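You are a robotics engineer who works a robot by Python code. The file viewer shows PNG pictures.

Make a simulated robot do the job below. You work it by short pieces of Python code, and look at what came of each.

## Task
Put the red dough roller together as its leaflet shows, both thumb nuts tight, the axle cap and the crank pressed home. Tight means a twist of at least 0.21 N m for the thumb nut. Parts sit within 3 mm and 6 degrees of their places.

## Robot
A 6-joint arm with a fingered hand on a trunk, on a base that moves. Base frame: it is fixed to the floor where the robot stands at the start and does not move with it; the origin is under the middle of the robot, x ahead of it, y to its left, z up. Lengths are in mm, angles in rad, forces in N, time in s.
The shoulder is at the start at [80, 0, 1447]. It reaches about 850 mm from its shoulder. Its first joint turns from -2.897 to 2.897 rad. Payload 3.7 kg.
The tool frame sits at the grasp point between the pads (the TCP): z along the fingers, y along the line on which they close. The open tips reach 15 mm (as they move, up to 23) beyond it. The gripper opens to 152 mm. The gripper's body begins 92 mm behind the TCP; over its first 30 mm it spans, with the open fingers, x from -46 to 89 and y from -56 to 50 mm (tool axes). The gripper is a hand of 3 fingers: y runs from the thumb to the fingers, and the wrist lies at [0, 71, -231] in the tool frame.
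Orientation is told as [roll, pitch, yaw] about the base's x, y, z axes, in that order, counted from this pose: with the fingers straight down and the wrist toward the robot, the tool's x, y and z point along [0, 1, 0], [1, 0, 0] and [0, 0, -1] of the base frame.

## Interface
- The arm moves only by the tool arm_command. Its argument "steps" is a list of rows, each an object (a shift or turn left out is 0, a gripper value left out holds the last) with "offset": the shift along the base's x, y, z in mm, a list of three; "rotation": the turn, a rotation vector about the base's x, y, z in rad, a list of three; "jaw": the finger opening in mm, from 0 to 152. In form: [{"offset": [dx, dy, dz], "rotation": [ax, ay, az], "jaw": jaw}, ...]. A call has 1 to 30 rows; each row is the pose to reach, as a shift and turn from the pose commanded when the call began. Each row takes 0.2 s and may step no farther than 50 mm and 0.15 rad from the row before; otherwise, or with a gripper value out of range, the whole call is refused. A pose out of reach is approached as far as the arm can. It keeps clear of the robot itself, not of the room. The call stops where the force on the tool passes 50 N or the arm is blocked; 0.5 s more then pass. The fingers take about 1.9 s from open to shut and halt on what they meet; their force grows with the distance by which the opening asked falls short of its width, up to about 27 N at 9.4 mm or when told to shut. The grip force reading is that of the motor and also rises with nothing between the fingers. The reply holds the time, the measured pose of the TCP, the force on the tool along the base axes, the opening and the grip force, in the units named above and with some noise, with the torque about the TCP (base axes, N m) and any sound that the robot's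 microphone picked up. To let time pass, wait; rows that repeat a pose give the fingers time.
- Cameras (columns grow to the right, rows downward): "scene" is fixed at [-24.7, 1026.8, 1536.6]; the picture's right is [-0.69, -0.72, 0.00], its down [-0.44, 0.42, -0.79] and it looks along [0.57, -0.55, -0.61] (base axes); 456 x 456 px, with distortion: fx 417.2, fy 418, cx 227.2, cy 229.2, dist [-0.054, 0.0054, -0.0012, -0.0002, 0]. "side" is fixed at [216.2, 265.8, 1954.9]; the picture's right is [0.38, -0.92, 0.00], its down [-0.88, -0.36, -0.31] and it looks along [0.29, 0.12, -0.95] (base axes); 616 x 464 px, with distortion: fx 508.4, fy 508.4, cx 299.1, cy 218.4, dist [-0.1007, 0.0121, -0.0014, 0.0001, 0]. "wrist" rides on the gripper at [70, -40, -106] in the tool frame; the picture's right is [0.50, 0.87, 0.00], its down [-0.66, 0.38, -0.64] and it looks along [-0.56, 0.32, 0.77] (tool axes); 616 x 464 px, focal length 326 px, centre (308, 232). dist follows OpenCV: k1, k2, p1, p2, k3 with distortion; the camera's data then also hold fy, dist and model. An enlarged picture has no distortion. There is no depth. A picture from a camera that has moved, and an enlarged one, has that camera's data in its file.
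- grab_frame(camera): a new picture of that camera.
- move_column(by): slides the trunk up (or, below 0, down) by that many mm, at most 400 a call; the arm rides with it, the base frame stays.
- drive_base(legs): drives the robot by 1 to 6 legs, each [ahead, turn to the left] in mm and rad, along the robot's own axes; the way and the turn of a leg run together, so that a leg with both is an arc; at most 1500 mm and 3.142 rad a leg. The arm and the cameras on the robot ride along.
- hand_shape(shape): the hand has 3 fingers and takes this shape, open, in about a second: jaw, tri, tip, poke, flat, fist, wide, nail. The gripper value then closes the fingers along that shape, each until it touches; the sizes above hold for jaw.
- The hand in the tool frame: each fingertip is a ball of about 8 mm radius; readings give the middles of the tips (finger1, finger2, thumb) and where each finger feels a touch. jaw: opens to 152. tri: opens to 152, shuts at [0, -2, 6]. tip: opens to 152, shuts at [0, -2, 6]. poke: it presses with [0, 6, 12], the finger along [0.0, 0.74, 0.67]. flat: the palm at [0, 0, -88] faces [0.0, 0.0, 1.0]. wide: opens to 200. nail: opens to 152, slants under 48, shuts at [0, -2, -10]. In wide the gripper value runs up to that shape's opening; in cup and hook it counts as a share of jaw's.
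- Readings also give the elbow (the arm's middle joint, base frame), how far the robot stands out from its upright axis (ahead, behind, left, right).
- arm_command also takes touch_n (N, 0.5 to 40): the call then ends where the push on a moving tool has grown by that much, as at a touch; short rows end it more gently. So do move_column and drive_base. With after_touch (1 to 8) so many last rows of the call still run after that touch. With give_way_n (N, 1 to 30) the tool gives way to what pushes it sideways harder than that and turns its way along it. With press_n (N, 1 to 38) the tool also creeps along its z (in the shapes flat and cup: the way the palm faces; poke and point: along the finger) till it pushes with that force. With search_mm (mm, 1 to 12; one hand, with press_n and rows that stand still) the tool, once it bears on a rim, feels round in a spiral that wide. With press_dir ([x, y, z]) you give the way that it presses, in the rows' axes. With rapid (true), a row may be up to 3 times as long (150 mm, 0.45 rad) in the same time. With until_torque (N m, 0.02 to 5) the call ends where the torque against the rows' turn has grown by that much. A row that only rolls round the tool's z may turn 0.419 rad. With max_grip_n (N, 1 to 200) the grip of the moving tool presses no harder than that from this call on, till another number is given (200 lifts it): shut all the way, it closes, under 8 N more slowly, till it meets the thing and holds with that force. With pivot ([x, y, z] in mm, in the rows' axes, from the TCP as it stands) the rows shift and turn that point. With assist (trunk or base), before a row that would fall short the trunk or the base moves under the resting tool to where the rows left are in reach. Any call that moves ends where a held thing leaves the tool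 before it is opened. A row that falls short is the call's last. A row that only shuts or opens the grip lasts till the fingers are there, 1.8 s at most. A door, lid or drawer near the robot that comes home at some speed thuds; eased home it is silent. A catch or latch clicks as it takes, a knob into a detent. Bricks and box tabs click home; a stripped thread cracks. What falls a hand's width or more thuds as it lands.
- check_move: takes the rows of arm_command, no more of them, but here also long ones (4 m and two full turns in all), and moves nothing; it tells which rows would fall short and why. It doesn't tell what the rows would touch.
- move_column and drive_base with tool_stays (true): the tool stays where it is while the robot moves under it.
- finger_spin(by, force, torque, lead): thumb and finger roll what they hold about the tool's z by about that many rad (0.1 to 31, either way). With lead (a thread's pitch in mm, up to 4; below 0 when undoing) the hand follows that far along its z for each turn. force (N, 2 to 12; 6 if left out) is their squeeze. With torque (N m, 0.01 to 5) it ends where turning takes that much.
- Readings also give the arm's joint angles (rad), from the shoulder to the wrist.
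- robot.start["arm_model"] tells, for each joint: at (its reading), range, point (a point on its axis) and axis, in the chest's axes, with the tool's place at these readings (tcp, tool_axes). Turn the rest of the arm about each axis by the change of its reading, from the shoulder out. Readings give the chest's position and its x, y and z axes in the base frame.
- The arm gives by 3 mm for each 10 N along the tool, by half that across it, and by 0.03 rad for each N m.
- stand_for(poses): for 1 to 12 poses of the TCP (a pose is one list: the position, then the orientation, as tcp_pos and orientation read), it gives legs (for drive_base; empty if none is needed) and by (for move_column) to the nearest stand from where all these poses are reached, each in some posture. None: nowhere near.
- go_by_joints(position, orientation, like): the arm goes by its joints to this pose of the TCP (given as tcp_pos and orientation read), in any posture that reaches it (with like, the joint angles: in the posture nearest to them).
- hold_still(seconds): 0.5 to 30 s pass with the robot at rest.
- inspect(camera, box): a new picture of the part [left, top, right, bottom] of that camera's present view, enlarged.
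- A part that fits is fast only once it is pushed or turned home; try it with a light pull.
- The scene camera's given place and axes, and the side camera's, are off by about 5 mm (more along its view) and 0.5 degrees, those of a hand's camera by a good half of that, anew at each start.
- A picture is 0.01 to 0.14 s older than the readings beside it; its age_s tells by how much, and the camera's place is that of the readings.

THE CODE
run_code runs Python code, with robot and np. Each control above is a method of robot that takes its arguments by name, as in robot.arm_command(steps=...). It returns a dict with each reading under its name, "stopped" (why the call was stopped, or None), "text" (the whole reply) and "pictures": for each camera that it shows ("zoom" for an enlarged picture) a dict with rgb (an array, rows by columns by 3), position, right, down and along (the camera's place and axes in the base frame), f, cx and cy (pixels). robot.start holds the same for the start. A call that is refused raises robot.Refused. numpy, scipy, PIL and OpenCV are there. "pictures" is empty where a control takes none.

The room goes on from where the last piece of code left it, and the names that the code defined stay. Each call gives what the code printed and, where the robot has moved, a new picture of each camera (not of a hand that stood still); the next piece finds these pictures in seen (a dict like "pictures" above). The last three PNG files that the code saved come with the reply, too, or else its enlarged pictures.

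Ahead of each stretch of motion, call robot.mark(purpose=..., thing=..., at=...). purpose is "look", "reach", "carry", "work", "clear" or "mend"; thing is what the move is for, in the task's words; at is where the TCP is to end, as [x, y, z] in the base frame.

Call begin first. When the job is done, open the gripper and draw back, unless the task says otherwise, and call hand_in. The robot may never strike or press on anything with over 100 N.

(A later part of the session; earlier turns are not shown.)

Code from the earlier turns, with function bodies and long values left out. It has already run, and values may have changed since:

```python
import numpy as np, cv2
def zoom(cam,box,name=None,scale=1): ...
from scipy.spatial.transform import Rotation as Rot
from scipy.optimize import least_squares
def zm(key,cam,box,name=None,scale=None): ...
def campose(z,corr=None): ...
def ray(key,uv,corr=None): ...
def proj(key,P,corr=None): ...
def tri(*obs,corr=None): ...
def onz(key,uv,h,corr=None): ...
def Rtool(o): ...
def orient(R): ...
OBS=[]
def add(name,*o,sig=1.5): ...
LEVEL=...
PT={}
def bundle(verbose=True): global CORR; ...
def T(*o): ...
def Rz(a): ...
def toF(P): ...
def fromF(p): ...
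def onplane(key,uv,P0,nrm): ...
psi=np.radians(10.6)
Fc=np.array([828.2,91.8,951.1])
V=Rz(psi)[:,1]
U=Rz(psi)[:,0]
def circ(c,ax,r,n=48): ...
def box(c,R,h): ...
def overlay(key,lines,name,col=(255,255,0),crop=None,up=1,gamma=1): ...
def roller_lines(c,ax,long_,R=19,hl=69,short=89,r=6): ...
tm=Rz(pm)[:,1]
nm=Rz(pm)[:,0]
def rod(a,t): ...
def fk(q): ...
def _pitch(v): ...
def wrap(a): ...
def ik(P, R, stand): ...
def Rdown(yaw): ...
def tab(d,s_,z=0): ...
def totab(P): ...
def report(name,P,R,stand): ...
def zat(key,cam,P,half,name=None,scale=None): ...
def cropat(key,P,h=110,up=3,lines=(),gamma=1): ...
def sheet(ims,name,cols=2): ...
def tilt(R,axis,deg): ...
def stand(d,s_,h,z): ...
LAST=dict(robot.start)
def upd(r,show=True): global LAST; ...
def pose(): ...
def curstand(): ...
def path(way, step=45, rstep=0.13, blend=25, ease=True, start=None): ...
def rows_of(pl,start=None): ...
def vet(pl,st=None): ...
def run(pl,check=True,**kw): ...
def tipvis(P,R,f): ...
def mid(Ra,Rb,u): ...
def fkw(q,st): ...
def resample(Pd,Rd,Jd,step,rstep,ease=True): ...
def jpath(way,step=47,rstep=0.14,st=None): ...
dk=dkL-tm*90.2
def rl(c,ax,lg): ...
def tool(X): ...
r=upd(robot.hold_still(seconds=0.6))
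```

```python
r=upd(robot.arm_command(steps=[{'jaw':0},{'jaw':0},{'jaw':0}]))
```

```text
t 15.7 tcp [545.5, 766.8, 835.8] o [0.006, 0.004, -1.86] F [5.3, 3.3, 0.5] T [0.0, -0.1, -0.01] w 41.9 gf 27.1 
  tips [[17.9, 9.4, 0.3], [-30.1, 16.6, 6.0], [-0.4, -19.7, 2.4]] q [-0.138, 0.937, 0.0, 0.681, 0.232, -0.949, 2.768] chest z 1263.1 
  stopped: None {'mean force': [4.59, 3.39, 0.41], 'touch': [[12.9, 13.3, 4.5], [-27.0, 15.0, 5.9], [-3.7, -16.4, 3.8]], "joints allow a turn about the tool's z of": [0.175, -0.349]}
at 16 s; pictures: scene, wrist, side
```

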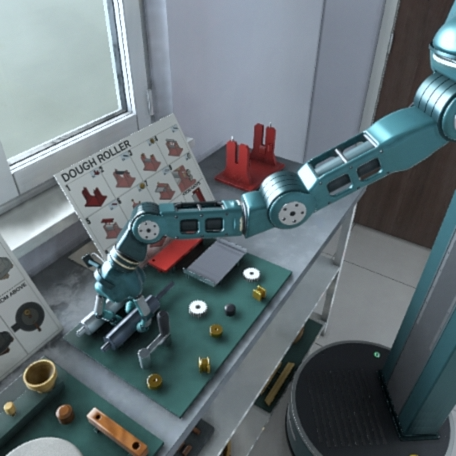

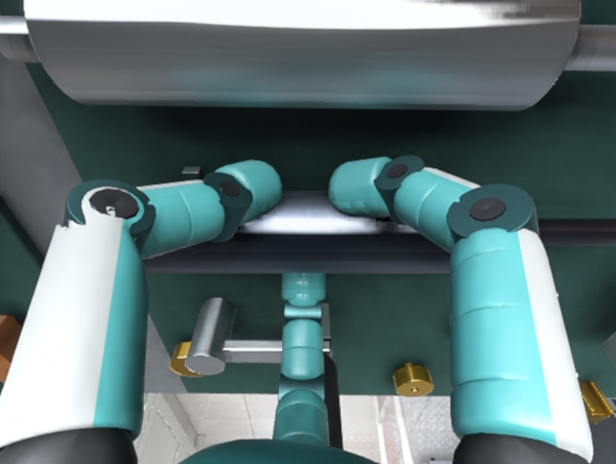

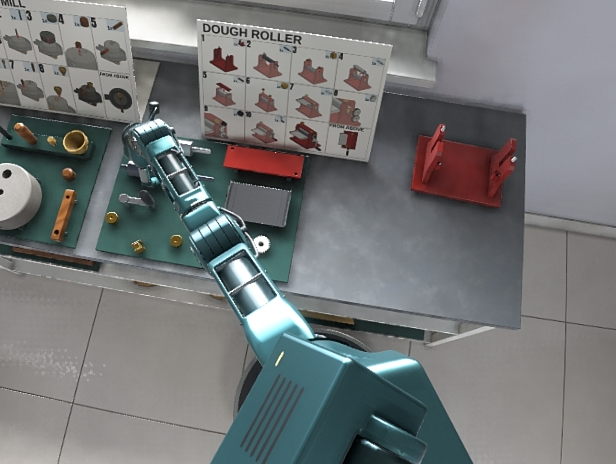

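```python
robot.mark(purpose='carry',thing='dark roller',at=[823,92,890])
r=upd(robot.arm_command(steps=[{'offset':[0,0,6]},{'offset':[0,0,16]},{'offset':[0,0,30]},{'offset':[0,0,40]}]))
P,R=pose(); c=dk+[0,0,39.5]-nm*4
zat('c5','scene',c,45); overlay('c5',rl(c,tm,140),'a.png',gamma=.7)
zm('w5','wrist',[0,60,616,464],None,2);overlay('w5',rl(c,tm,140),'b.png',gamma=.7)
zat('s5','side',c,55); overlay('s5',rl(c,tm,140),'c.png',gamma=.7)
```

```text
t 16.9 tcp [541.8, 766.1, 874.0] o [0.001, 0.0, -1.861] F [0.0, 0.7, -3.8] T [0.06, -0.06, -0.01] w 40.6 gf 26.9 
  tips [[14.5, 8.7, 1.8], [-33.0, 19.8, 6.1], [0.5, -15.2, 1.1]] q [-0.14, 0.927, 0.0, 0.848, 0.213, -1.108, 2.812] chest z 1263.1 
  stopped: None {'touch': [[9.6, 11.2, 5.5], [-27.8, 16.3, 5.9], [-4.0, -13.7, 2.4]], "joints allow a turn about the tool's z of": [0.0, -0.524]}
at 17 s; pictures: scene, wrist, side, a.png, b.png, c.png
```

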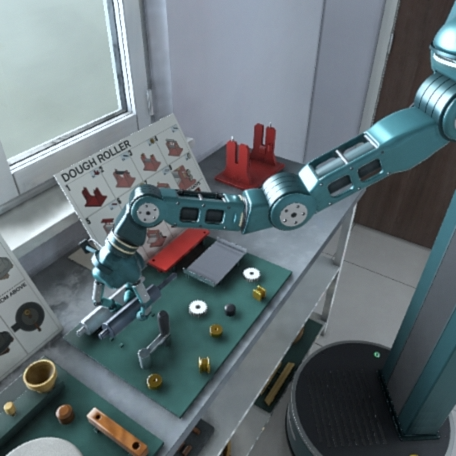

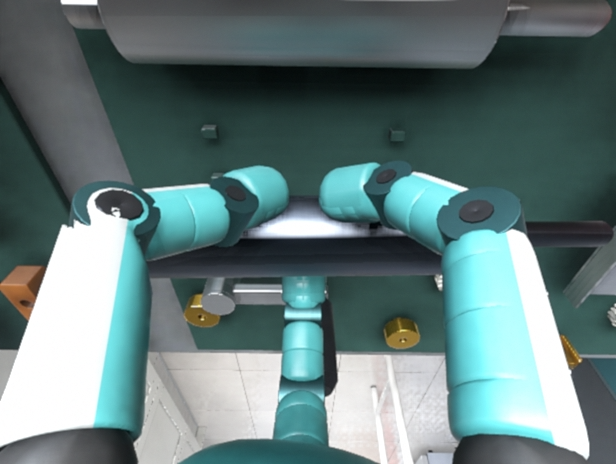

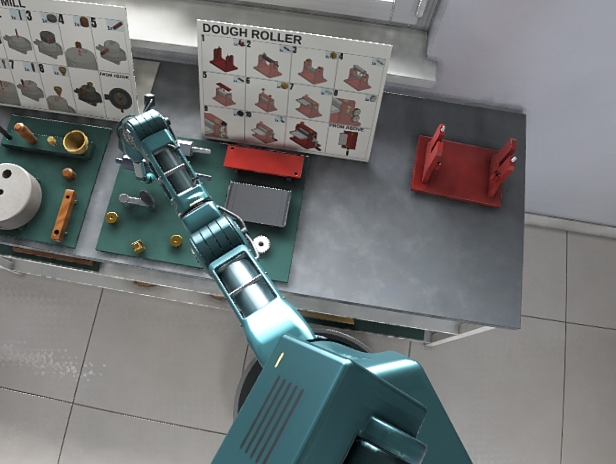

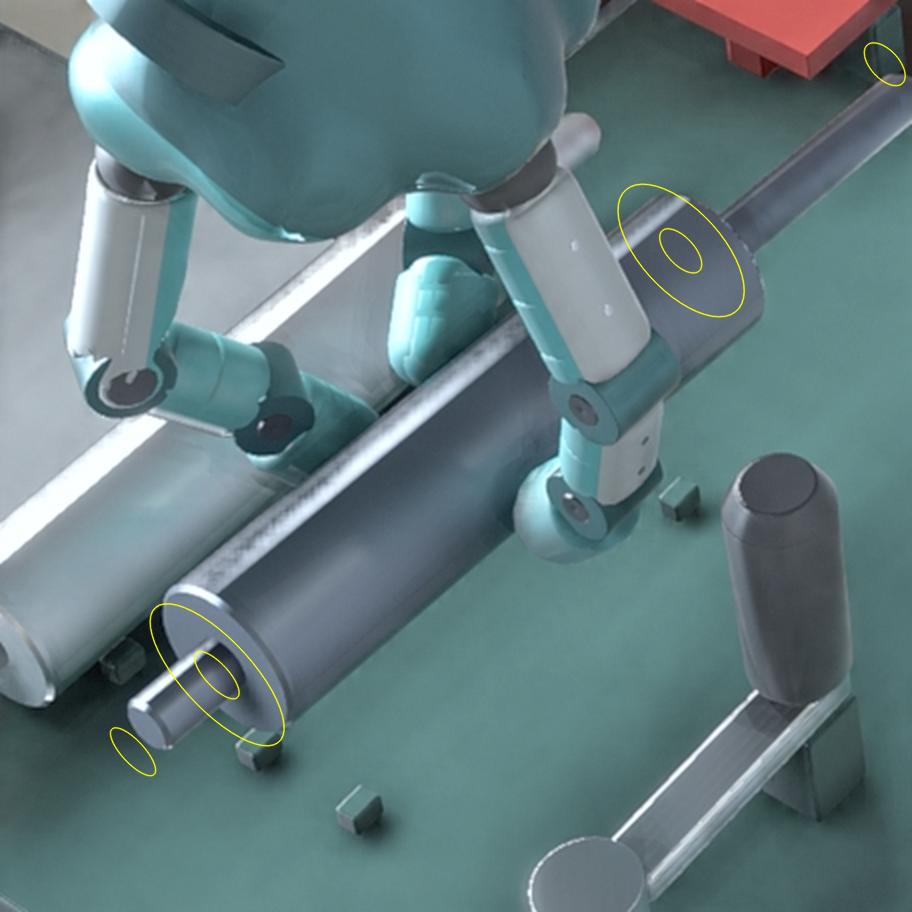

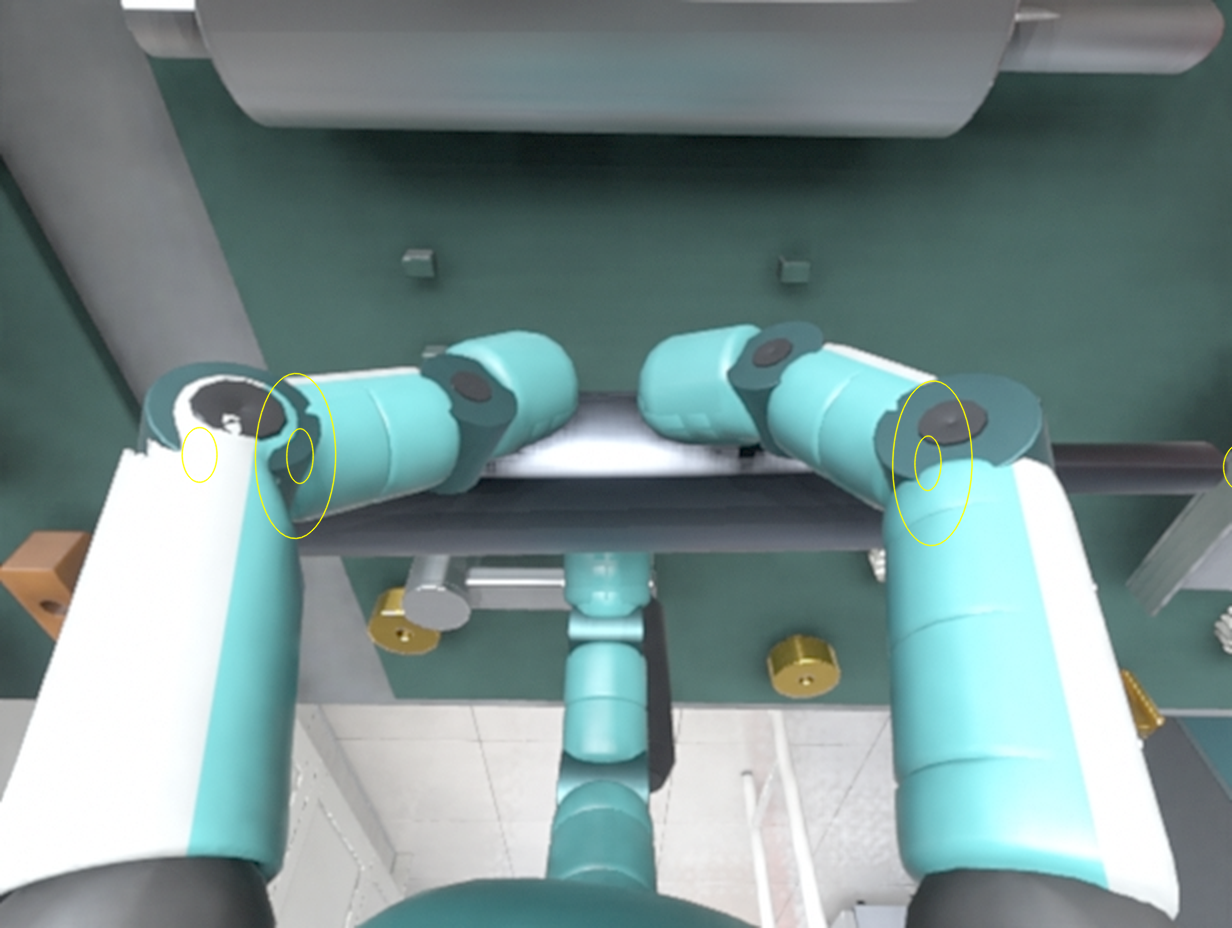

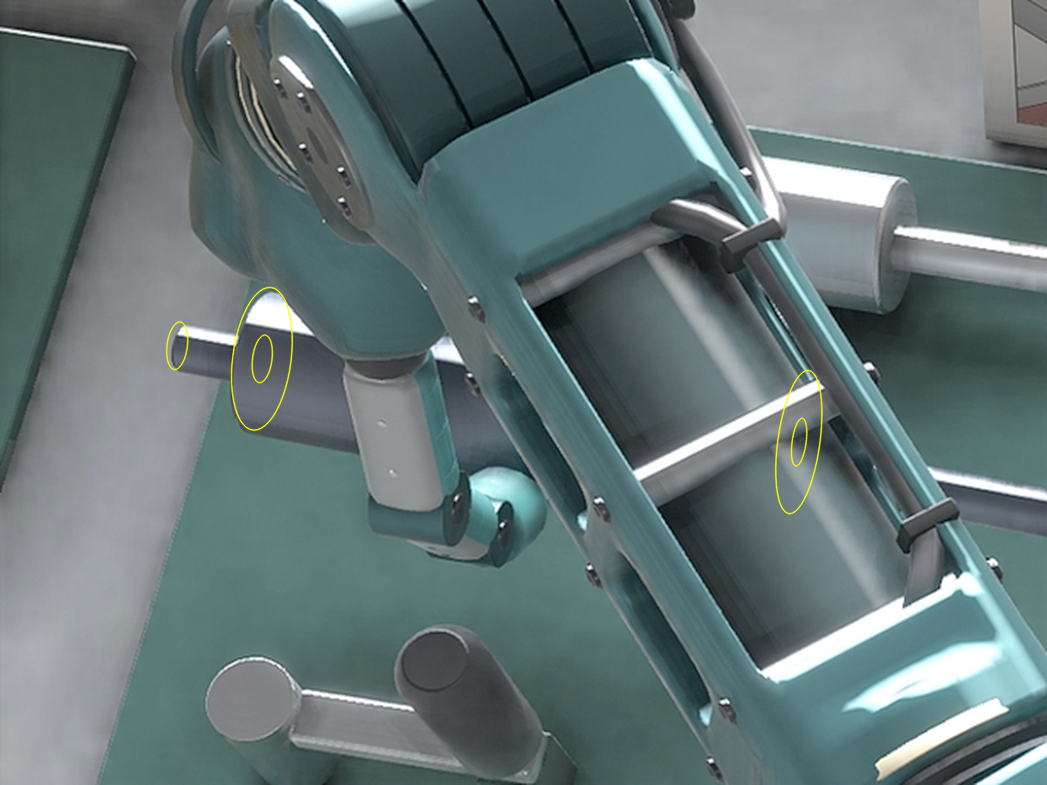

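```python
r=upd(robot.arm_command(steps=[{'offset':[0,0,8]},{'offset':[1,-2,20]},{'offset':[2,-5,32]},{'offset':[3,-8,40]}],max_grip_n=18))
```

```text
t 18.1 tcp [545.9, 757.5, 913.4] o [0.001, 0.001, -1.861] F [0.4, 1.1, -5.3] T [0.06, -0.04, 0.04] w 39.3 gf 18.5 
  tips [[14.1, 7.7, 0.3], [-33.1, 19.7, 6.5], [0.5, -15.2, 1.1]] q [-0.126, 0.93, 0.0, 0.99, 0.209, -1.25, 2.831] chest z 1263.1 
  stopped: None {'touch': [[9.0, 10.9, 6.2], [-29.2, 16.8, 7.3], [-5.4, -13.8, 3.1]], "joints allow a turn about the tool's z of": [0.0, -0.873]}
at 18 s; pictures: scene, wrist, side
```

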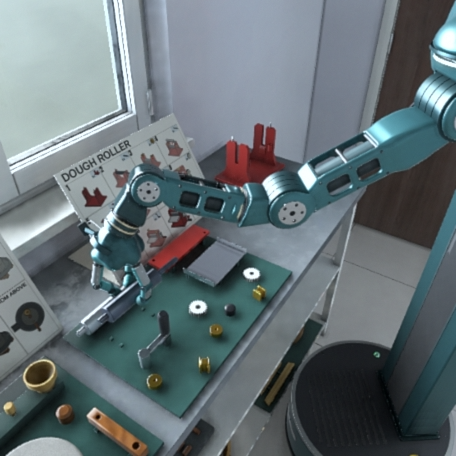

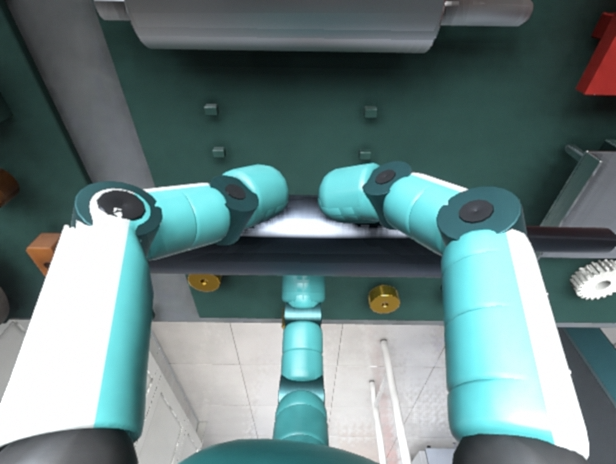

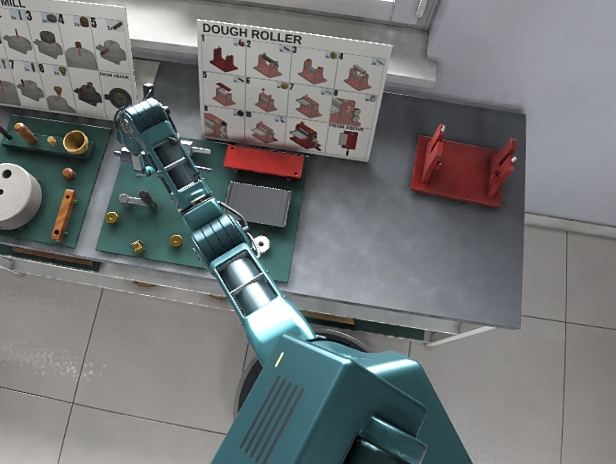

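```python
P,R=pose(); c=P-nm*14+[0,0,-7]
zat('c6','scene',c-tm*20,58,'a.png'); zat('s6','side',c-tm*20,65,'b.png'); zm('w6','wrist',[400,150,616,312],'c.png',1.5)
```

```text
at 18 s; pictures: a.png, b.png, c.png
```

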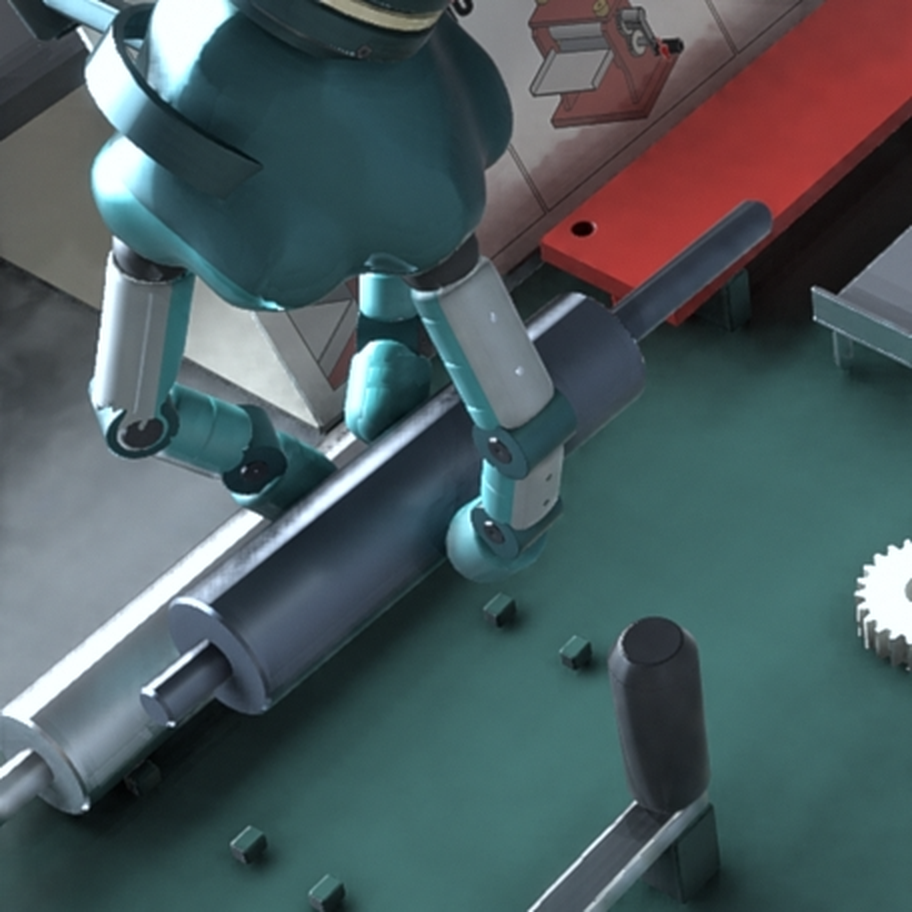

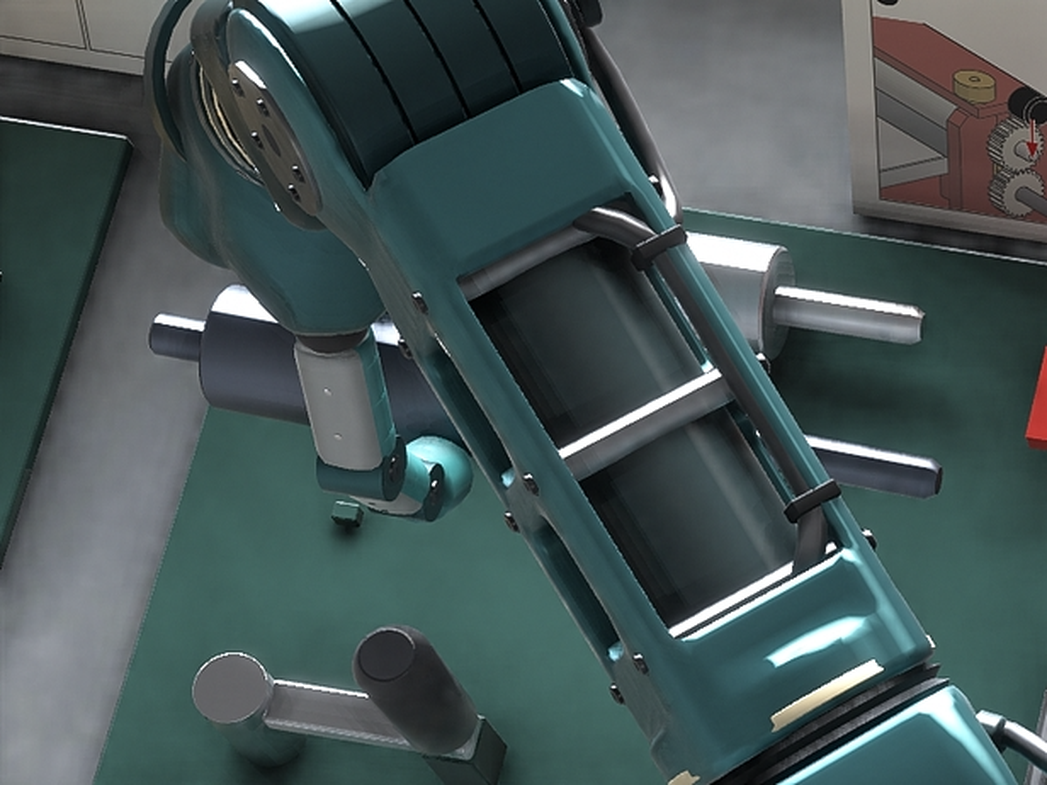

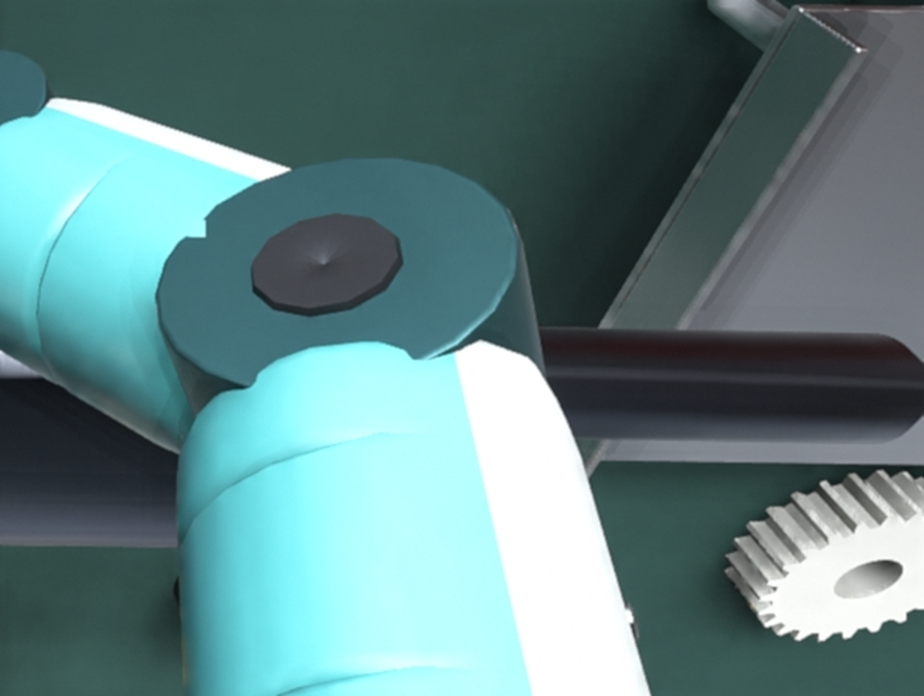

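```python
A,e1=tri(('c6',(157,707)),('s6',(155,334))); Bq,e2=tri(('c6',(760,216)),('s6',(937,479)))
ax=(A-Bq)/np.linalg.norm(A-Bq); c=A-ax*90.2
print(A,e1,Bq,e2,np.linalg.norm(A-Bq),'tilt',np.degrees(np.arcsin(ax[2])),'yaw',np.degrees(np.arctan2(-ax[0],ax[1])))
print('centre rel tcp (n,t,z)',totab(c)-totab(P),tool(c))
A5,e=tri(('c5',(146,725)),('s5',(178,352))); print('before: left end',A5-np.array([541.8,766.1,874.0]),e,'now',A-P)
overlay('c6',rl(c,ax,139),'a.png',gamma=.7); overlay('w6',rl(c,ax,139),'b.png',gamma=.7)
```

```text
[510.27 840.45 912.78] [0.08, 0.08] [558.51 617.38 905.04] [0.21, 0.21] 228.3598909375661 tilt 1.943416594176232 yaw 12.202315600684969
centre rel tcp (n,t,z) [-17.32  -1.21  -3.68] [-14.41   9.69   3.65]
before: left end [-35.8   82.06   2.2 ] [0.97, 0.97] now [-35.63  82.95  -0.62]
at 18 s; pictures: a.png, b.png
```

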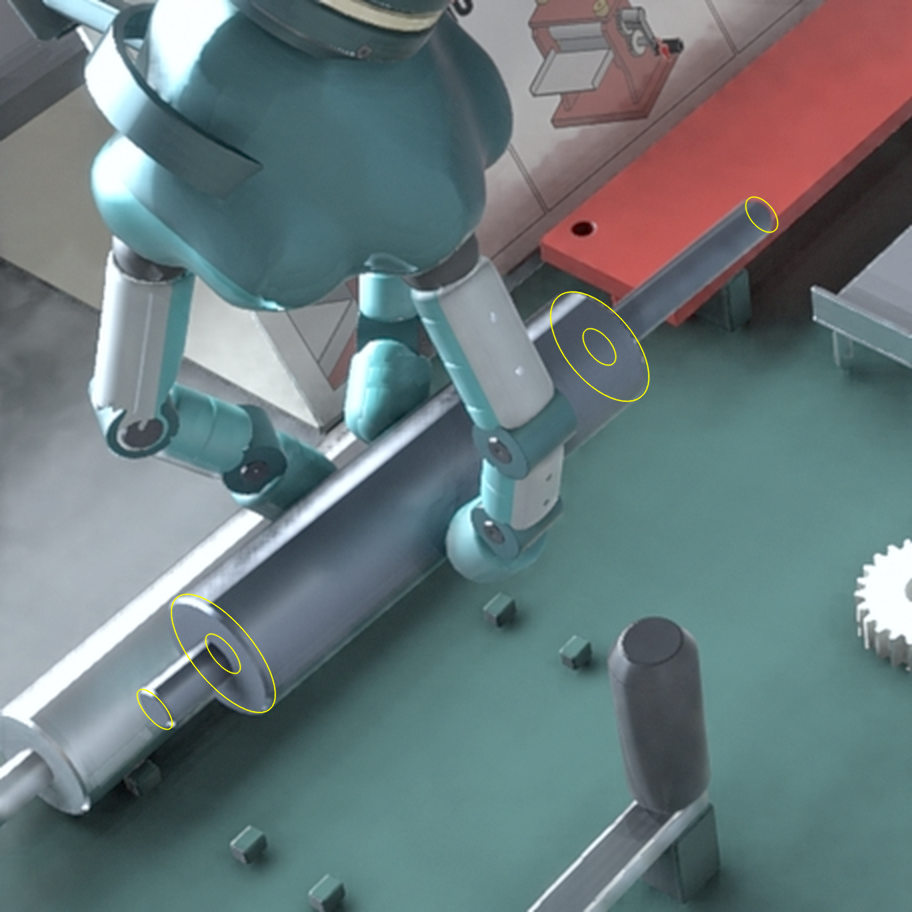

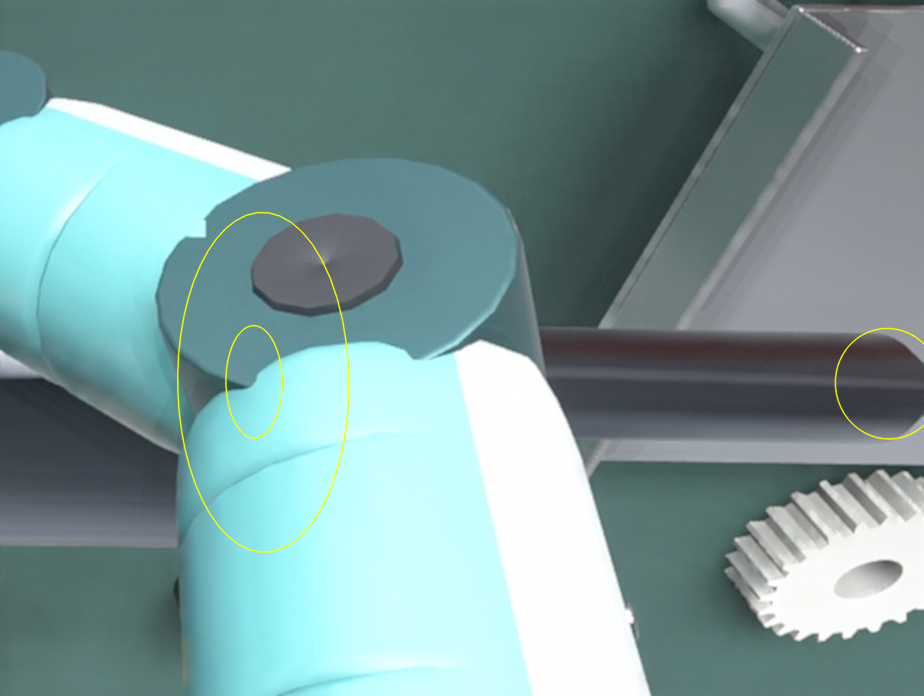

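```python
def frame_update():
    global Fc,psi,U,V,ZT
    ZT=PT['studL_base'][2]
    L=np.array([onz('sF1',p,ZT) for p in [(547,42),(598,49),(541,142),(591,150),(526,216),(580,223),(518,305),(571,314)]])
    Rr=np.array([onz('sF2',p,ZT) for p in [(675,48),(727,57),(667,146),(720,155),(662,224),(714,232),(654,318),(706,327)]])
    d=L.mean(0)-Rr.mean(0); a1=np.arctan2(-d[0],d[1]); e=PT['studL_top']-PT['studR_top']; a2=np.arctan2(-e[0],e[1])+np.arctan2(40,162)
    psi=(a1+a2)/2; Fc=((L.mean(0)+Rr.mean(0))/2+(PT['studL_base']+PT['studR_base'])/2)/2; U,V=Rz(psi)[:,0],Rz(psi)[:,1]
    print('frame',Fc,np.degrees([a1,a2]),np.linalg.norm(e))
frame_update()
P,R=pose(); c_t=tool(c); ax_t=ax@R
def align(a,b):
    v=np.cross(a,b); s_=np.linalg.norm(v); return Rot.from_rotvec(v/max(s_,1e-12)*np.arctan2(s_,a@b)).as_matrix()
Rp=tilt(align(ax,V)@R,-V,22)
def tcp_for(X,R_,x_t): return np.array(X)-R_@x_t
H=tcp_for(fromF([0,0,988]),Rp,c_t); E=tcp_for(fromF([0,0,888]),Rp,c_t)
report('hover',H,Rp,curstand()); report('end',E,Rp,curstand())
pl=path([(tab(275,420,975),mid(R,Rp,.4)),(tab(335,130,1000),Rp),(H,Rp)],step=42,blend=80); vet(pl)
print(np.array([totab(p) for p,_,_ in pl]).round().T)
robot.mark(purpose='carry',thing='dark roller',at=E.round().tolist())
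r=run(pl)
```

```text
frame [823.26  93.98 953.1 ] [10.52 10.78] 166.10567525992906
hover D=564 ('q', array([ 1.23,  1.03,  1.  ,  0.88, -1.66,  1.63]), 'm 0.34', 'el', array([  45.,   -0., 1117.])) flip m -0.70
end D=584 ('q', array([ 1.23,  0.94,  0.8 ,  0.88, -1.48,  1.41]), 'm 0.53', 'el', array([  34.,    8., 1091.])) flip m -0.52
rows 19 Dmax 564 joint margin 0.19 max dq 0.19 lowest elbow [  26.  186. 1012.]
[[242. 249. 257. 264. 271. 279. 287. 295. 303. 312. 320. 328. 335. 342. 349. 355. 361. 367. 371.]
 [593. 555. 516. 478. 440. 401. 362. 322. 283. 243. 203. 163. 124.  84.  44.   3. -37. -77. -97.]
 [920. 932. 944. 956. 966. 974. 980. 983. 987. 990. 994. 996. 998. 999. 999. 999. 998. 998. 998.]]
t 22.5 tcp [836.5, 97.1, 997.3] o [0.351, 0.154, -1.871] F [0.0, 0.2, -3.1] T [0.04, -0.02, 0.01] w 39.5 gf 18.4 
  tips [[14.1, 7.7, 0.3], [-33.1, 19.7, 6.5], [0.5, -15.2, 1.1]] q [1.229, 1.025, 0.0, 1.014, 0.878, -1.669, 1.642] chest z 1263.1 
  stopped: None {'touch': [[9.0, 11.6, 5.5], [-28.5, 16.9, 6.8], [-4.4, -13.7, 3.0]], "joints allow a turn about the tool's z of": [1.222, -0.698]}
at 23 s; pictures: scene, wrist, side
```

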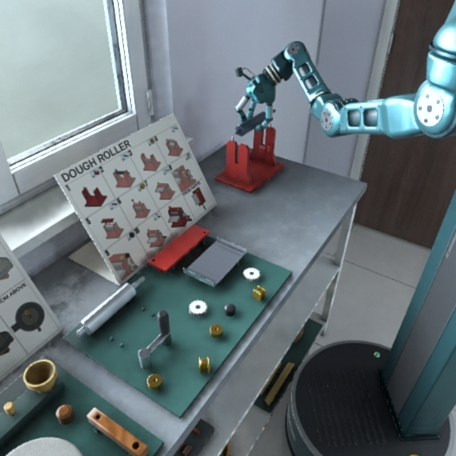

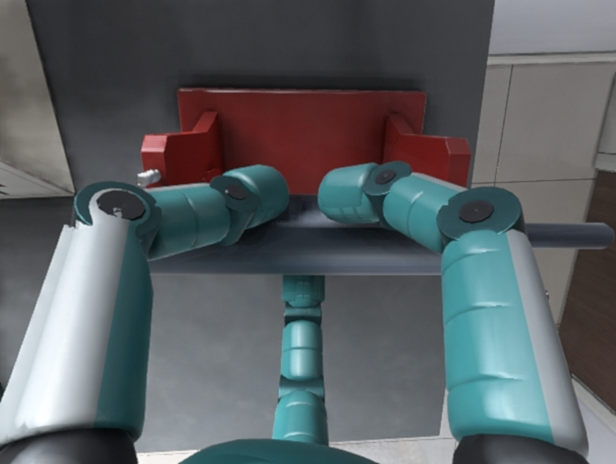

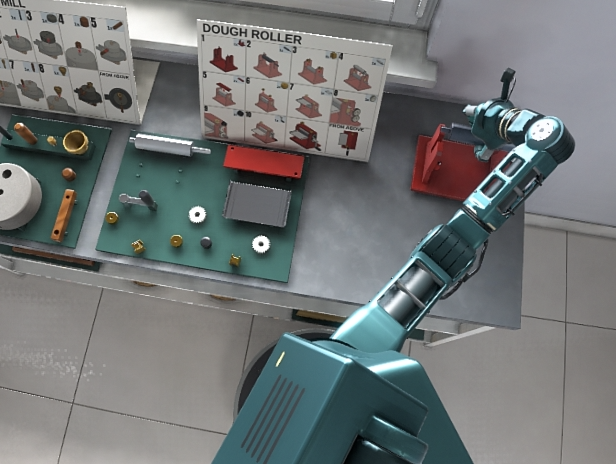

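```python
def frame_lines():
    out=[]
    for v in (75,87,-75,-87):
        for sg in (1,-1):
            out.append(fromF([[sg*6.5,v,ZT-71],[sg*6.5,v,ZT-6],[sg*9.3,v,ZT],[sg*32.5,v,ZT],[sg*40,v,ZT-8],[sg*40,v,ZT-91]]))
    out+=[circ(fromF([20,81,ZT+16]),[0,0,1],3),circ(fromF([-20,-81,ZT+16]),[0,0,1],3)]
    return out
P,R=pose(); c=P+R@c_t; ax=R@ax_t; print(toF(c),ax@Rz(psi))
zat('c7','scene',c-[0,0,20],36); zat('s7','side',c-[0,0,20],60); zm('w7','wrist',[120,40,500,326],None,2)
ls=rl(c,ax,139)+frame_lines()
overlay('c7',ls,'a.png',gamma=.7);overlay('s7',ls,'b.png',gamma=.7);overlay('w7',ls,'c.png',gamma=.7)
```

```text
[ -1.13  -0.98 987.53] [0. 1. 0.]
at 23 s; pictures: a.png, b.png, c.png
```

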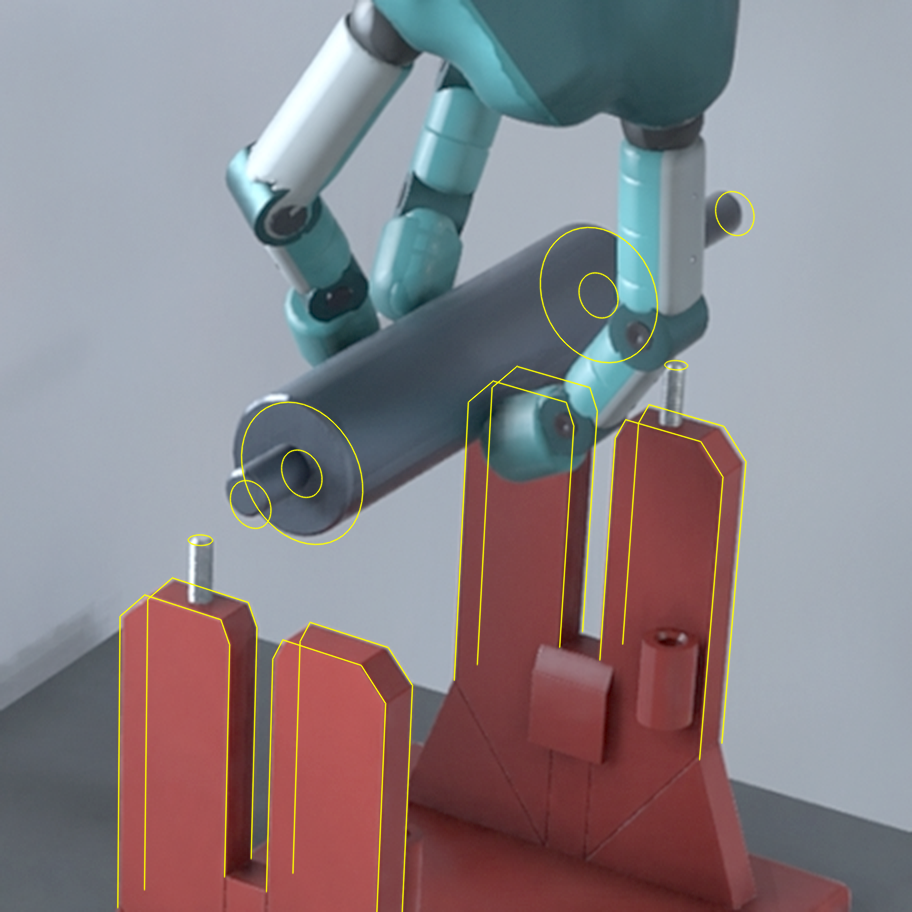

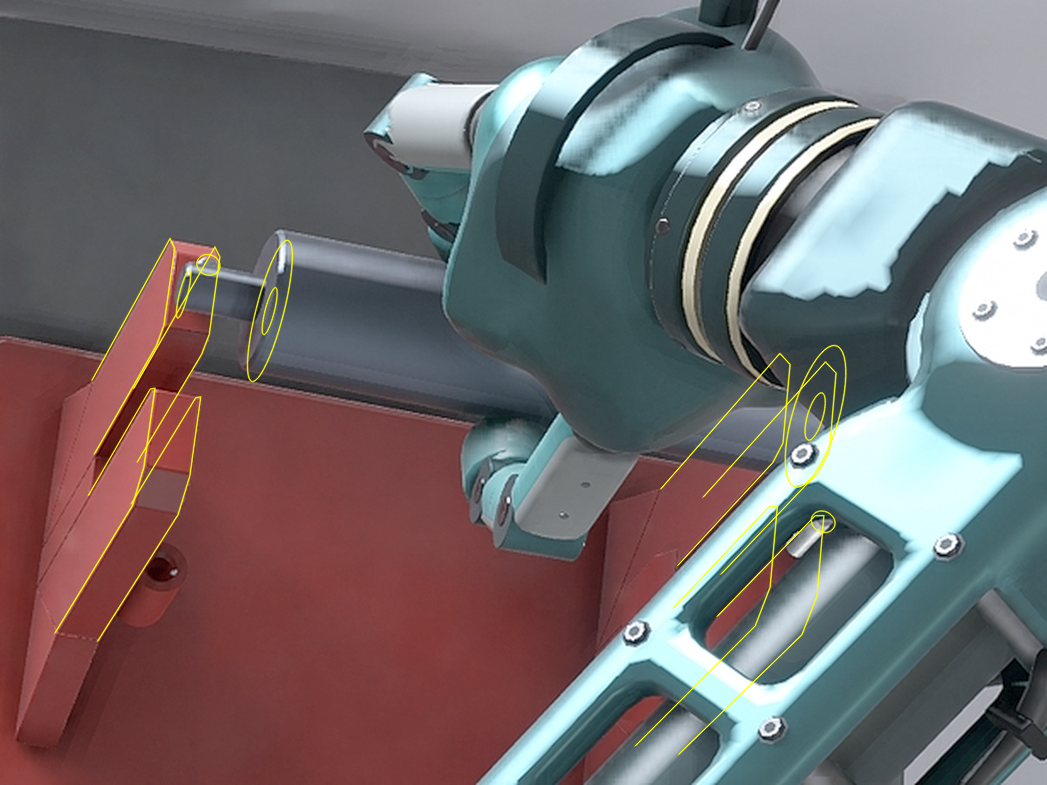

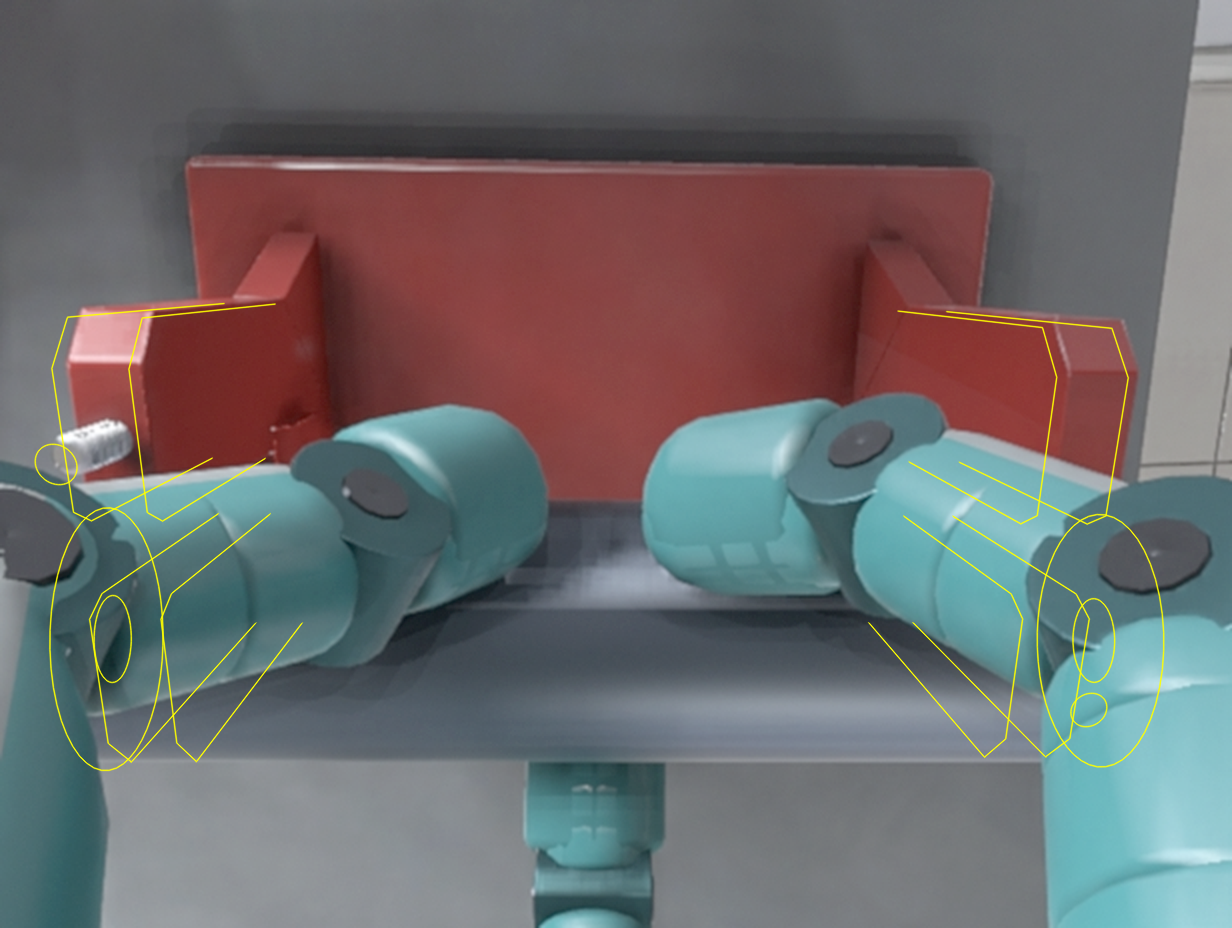

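```python
add('Lfo',('sF1',(547,42)),('cF',(243,290)),('w7',(69,361)),sig=2)
add('Lfi',('sF1',(598,49)),('cF',(262,277)),('w7',(143,362)),sig=2)
add('Rfi',('sF2',(675,48)),('cF',(519,119)),('w7',(1069,371)),sig=2)
add('Rfo',('sF2',(727,57)),('cF',(537,108)),('w7',(1137,372)),sig=2)
LEVEL[5]+=['Lfo','Lfi','Rfi','Rfo']
old={n:PT[n].copy() for n in PT}
bundle(); frame_update()
for n in ['hub','holeL','holeR','studL_top','studR_top','nut1']: print(n,PT[n],PT[n]-old[n])
def fit_cyl(obs,c0,ax0,ends=()):
    # obs: (key,uv,radius) silhouette points; ends: (key,uv,offset along axis)
    def un(x): a=ax0+x[3]*np.cross(ax0,[0,0,1])+x[4]*np.array([0,0,1.]); return c0+x[:3],a/np.linalg.norm(a)
    def res(x):
        c,a=un(x); r=[]
        for k,uv,rad in obs:
            p,d=ray(k,uv); n=np.cross(a,d); n/=np.linalg.norm(n); r.append(abs((p-c)@n)-rad)
        for k,uv,o in ends:
            p,d=ray(k,uv); r+=list(np.cross(c+a*o-p,d))
        return np.r_[r,x[:3]*.01]
    sol=least_squares(res,np.zeros(5)); print('res',sol.fun[:-3].round(1)); return un(sol.x)
zm('w7b','wrist',[400,150,616,312],'c.png',1.5)
obs=[('w7',(600,501),18),('w7',(200,761),18),('w7',(1000,762),18),('s7',(300,234),18),('s7',(430,258),18),('s7',(300,382),18),('s7',(450,408),18),('c7',(460,287),18),('c7',(540,237),18),('c7',(400,490),18)]
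ends=[('c7',(244,494),90.2),('s7',(187,288),90.2),('c7',(722,213),-138)]
c2,ax2=fit_cyl(obs,c,ax,ends); print(toF(c2),ax2@Rz(psi),toF(c),ax@Rz(psi))
ls=rl(c2,ax2,139)+frame_lines()
overlay('c7',ls,'a.png',gamma=.7);overlay('w7',ls,'b.png',gamma=.7);overlay('w7b',ls,'c.png',gamma=.7)
```

```text
side [-0.75 -0.12 -4.83] [-0.11 -0.11  0.1 ]
scene [-2.9  -1.22  0.07] [-0.27  0.49  0.18]
wrist [1.   0.03 0.62] [-0.02  0.13 -0.51]
cost 40.23963092868189 80
  off Lfo sF1 [1.54 6.5 ]
  off Lfo cF [-6.36 -0.11]
  off Lfi sF1 [1.25 8.98]
  off Lfi cF [-3.91 -0.3 ]
frame [824.64  91.9  951.4 ] [10.48 10.76] 166.68938488798827
hub [436.08 799.24 848.7 ] [-0.37  0.42 -0.93]
holeL [652.91 620.04 838.62] [ 0.47 -0.07 -1.26]
holeR [650.78 452.68 838.62] [ 0.47 -0.67 -1.26]
studL_top [829.   175.41 968.1 ] [ 1.51 -1.67 -1.46]
studR_top [819.96   8.97 968.1 ] [ 1.42 -2.25 -1.46]
nut1 [395.5  645.4  827.13] [-0.48 -0.13 -0.94]
res [-0.3 -0.4  1.1 -0.2 -0.1  0.3 -0.4 -0.3  0.6  0.1  0.2 -0.4  1.  -1.   0.4 -0.6  0.6  0.1  0.6]
[  0.02   0.96 988.41] [-0.    1.    0.01] [ -2.11   1.32 987.53] [0. 1. 0.]
at 23 s; pictures: a.png, b.png, c.png
```

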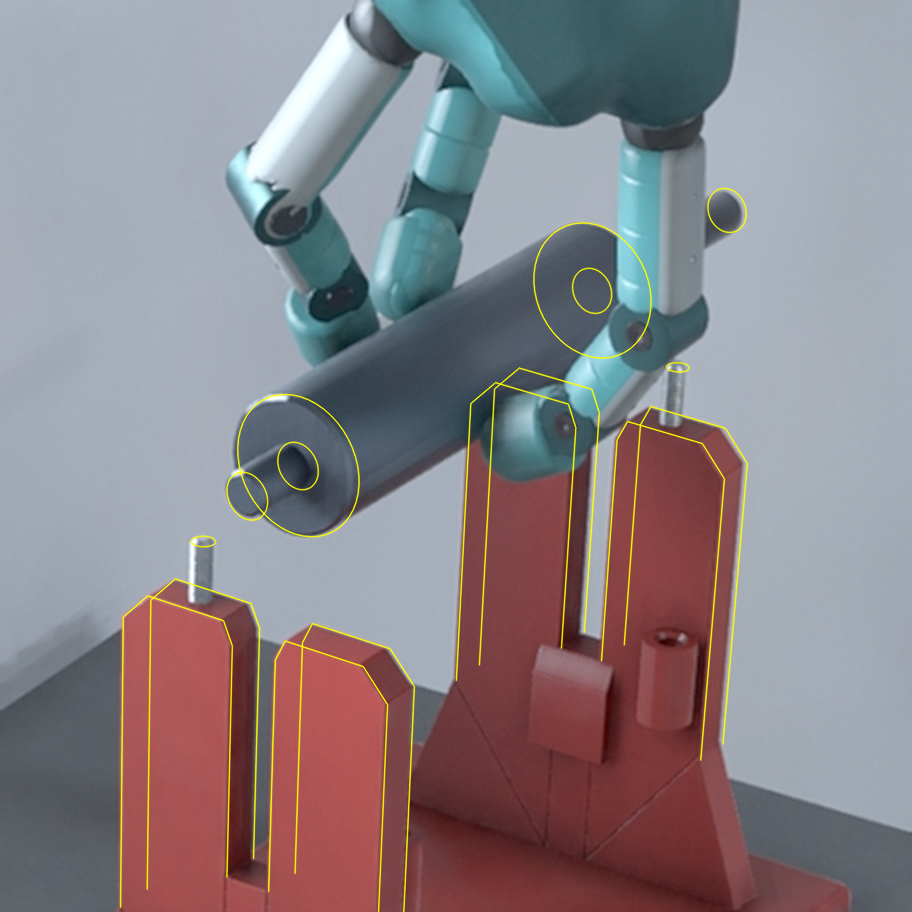

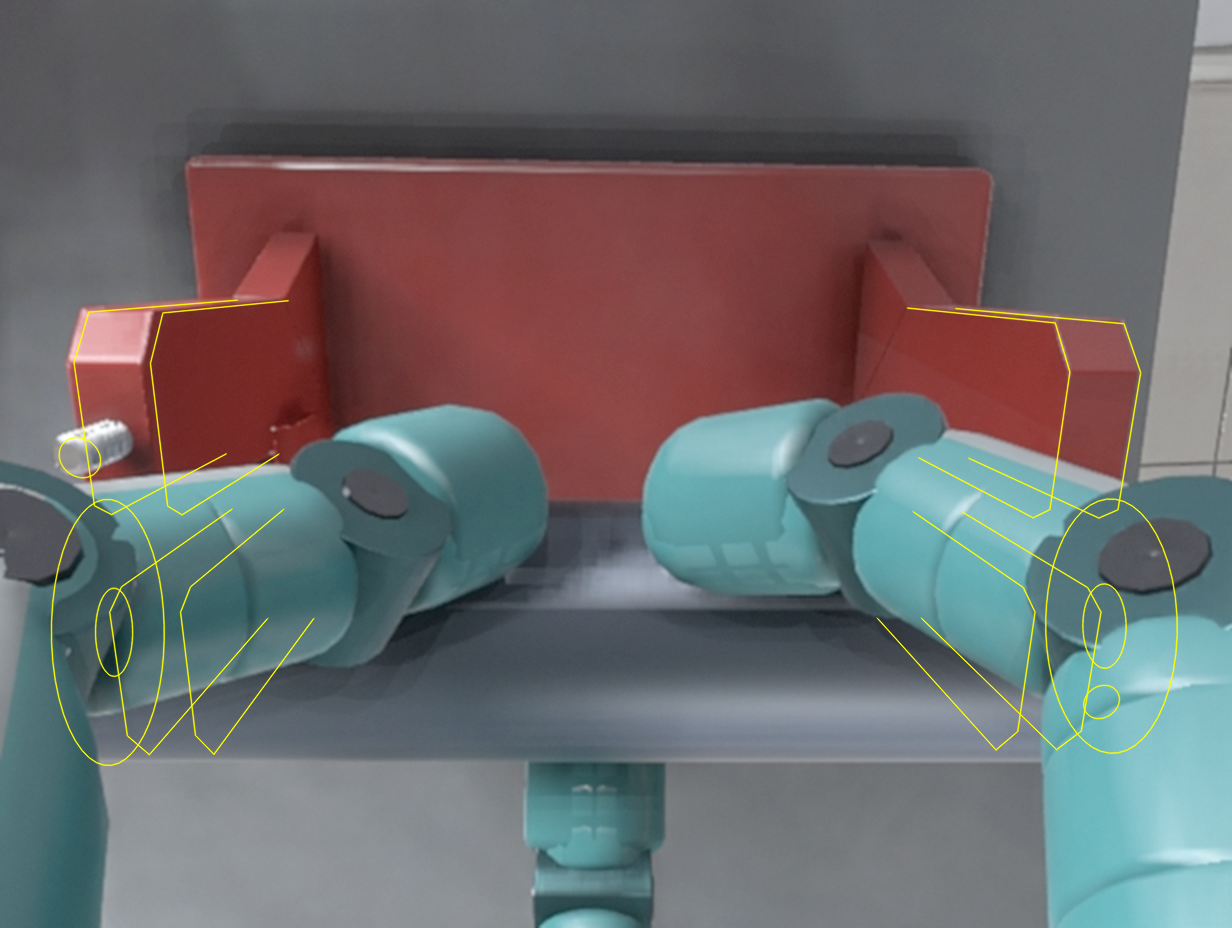

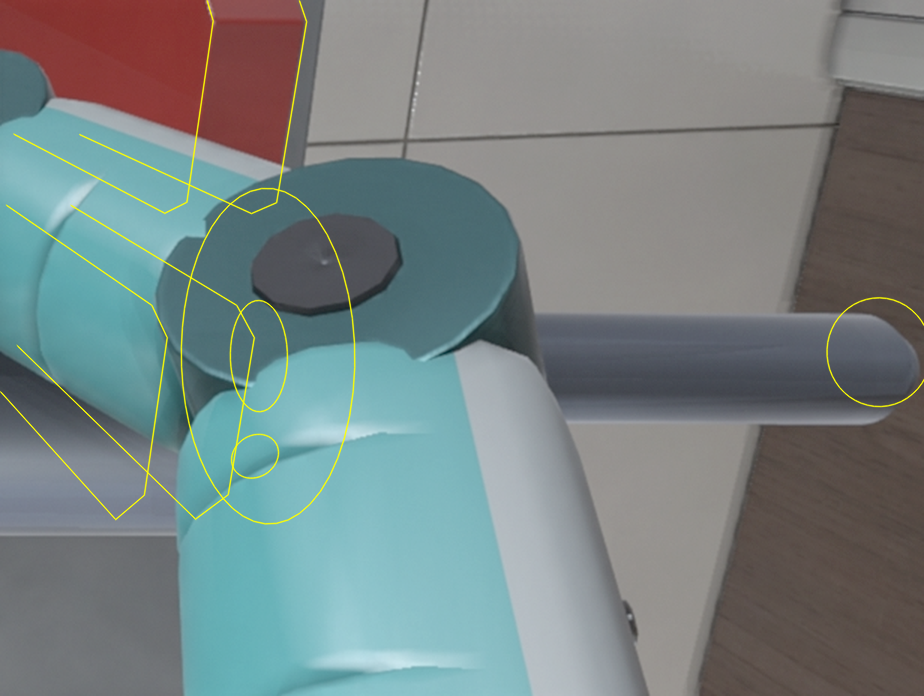

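```python
OBS=[o for o in OBS if not(o[0] in('Lfo','Lfi') and o[1]=='sF1')]
add('Lfo',('sF1',(548,50)),sig=5);add('Lfi',('sF1',(599,58)),sig=5)
add('studL_top',('w7',(72,456)),sig=4)
bundle(); frame_update()
obs+=[('w7b',(700,314),6),('w7b',(700,423),6),('w7b',(850,315),6),('w7b',(850,425),6)]
c2,ax2=fit_cyl(obs,c,ax,ends); print(toF(c2),(ax2@Rz(psi)).round(4).tolist())
P,R=pose(); c_t=tool(c2); ax_t=ax2@R
Rp=align(ax2,V)@R
ZB=ZT-71+6
W1=tcp_for(fromF([0,0,ZT+12]),Rp,c_t); W2=tcp_for(fromF([0,0,ZB+12]),Rp,c_t); E=tcp_for(fromF([0,0,ZB-3]),Rp,c_t)
print(P,W1,E,np.degrees(Rot.from_matrix(Rp@R.T).as_rotvec()))
```

```text
side [-1.2   0.75 -4.99] [-0.15 -0.15  0.13]
scene [-3.33 -1.61 -0.9 ] [-0.28  0.42  0.19]
wrist [1.12 0.54 0.82] [ 0.03  0.15 -0.62]
cost 25.237880989772172 81
frame [824.86  92.29 951.97] [10.53 10.8 ] 166.5466791495351
res [-0.2 -0.2  0.2 -0.2  0.2  0.1 -0.7 -0.4  0.6  0.2 -0.4  0.3 -0.4  0.5  0.1 -0.2  0.6 -1.3  0.4 -0.8  1.   0.1  1.5]
[ -0.61   1.37 989.33] [0.0046, 1.0, 0.0054]
[836.5  97.1 997.3] [837.33  95.97 971.93] [837.33  95.97 891.93] [-0.31 -0.06  0.27]
at 23 s; pictures: none, as the robot has not moved
```

```python
pl=path([(W1,Rp),(E,Rp)],step=9,blend=3,ease=False); vet(pl)
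r=run(pl,touch_n=6)
P,R=pose(); print(toF(P+R@c_t),ZB)
c=P+R@c_t; ax=R@ax_t
zat('c8','scene',c+[0,0,20],40); zat('s8','side',c+[0,0,20],60)
ls=rl(c,ax,139)+frame_lines()
overlay('c8',ls,'a.png',gamma=.7);overlay('s8',ls,'b.png',gamma=.7)
```

```text
rows 12 Dmax 586 joint margin 0.36 max dq 0.03 lowest elbow [  35.    6. 1092.]
t 27.5 tcp [837.3, 98.5, 896.2] o [0.354, 0.153, -1.862] F [0.4, -1.9, -3.0] T [0.01, -0.06, 0.04] w 39.7 gf 18.3 
  tips [[14.1, 7.7, 0.3], [-33.1, 19.7, 6.5], [0.5, -15.2, 1.1]] q [1.229, 0.944, 0.0, 0.792, 0.878, -1.482, 1.405] chest z 1262.9 
  stopped: stopped in row 12: the force on the tool changed by as much as was asked; the commanded pose now lies on the row's line, as far along as the tool got {'touch': [[8.9, 11.1, 7.3], [-29.0, 17.2, 7.3], [-5.0, -13.0, 3.4]], "joints allow a turn about the tool's z of": [1.396, -0.349], 'stopped in row 12': "the force on the tool changed by as much as was asked; the commanded pose now lies on the row's line, as far along as the tool got"}
[  0.46   2.47 888.21] 886.9660465573078
at 27 s; pictures: scene, wrist, side, a.png, b.png
```

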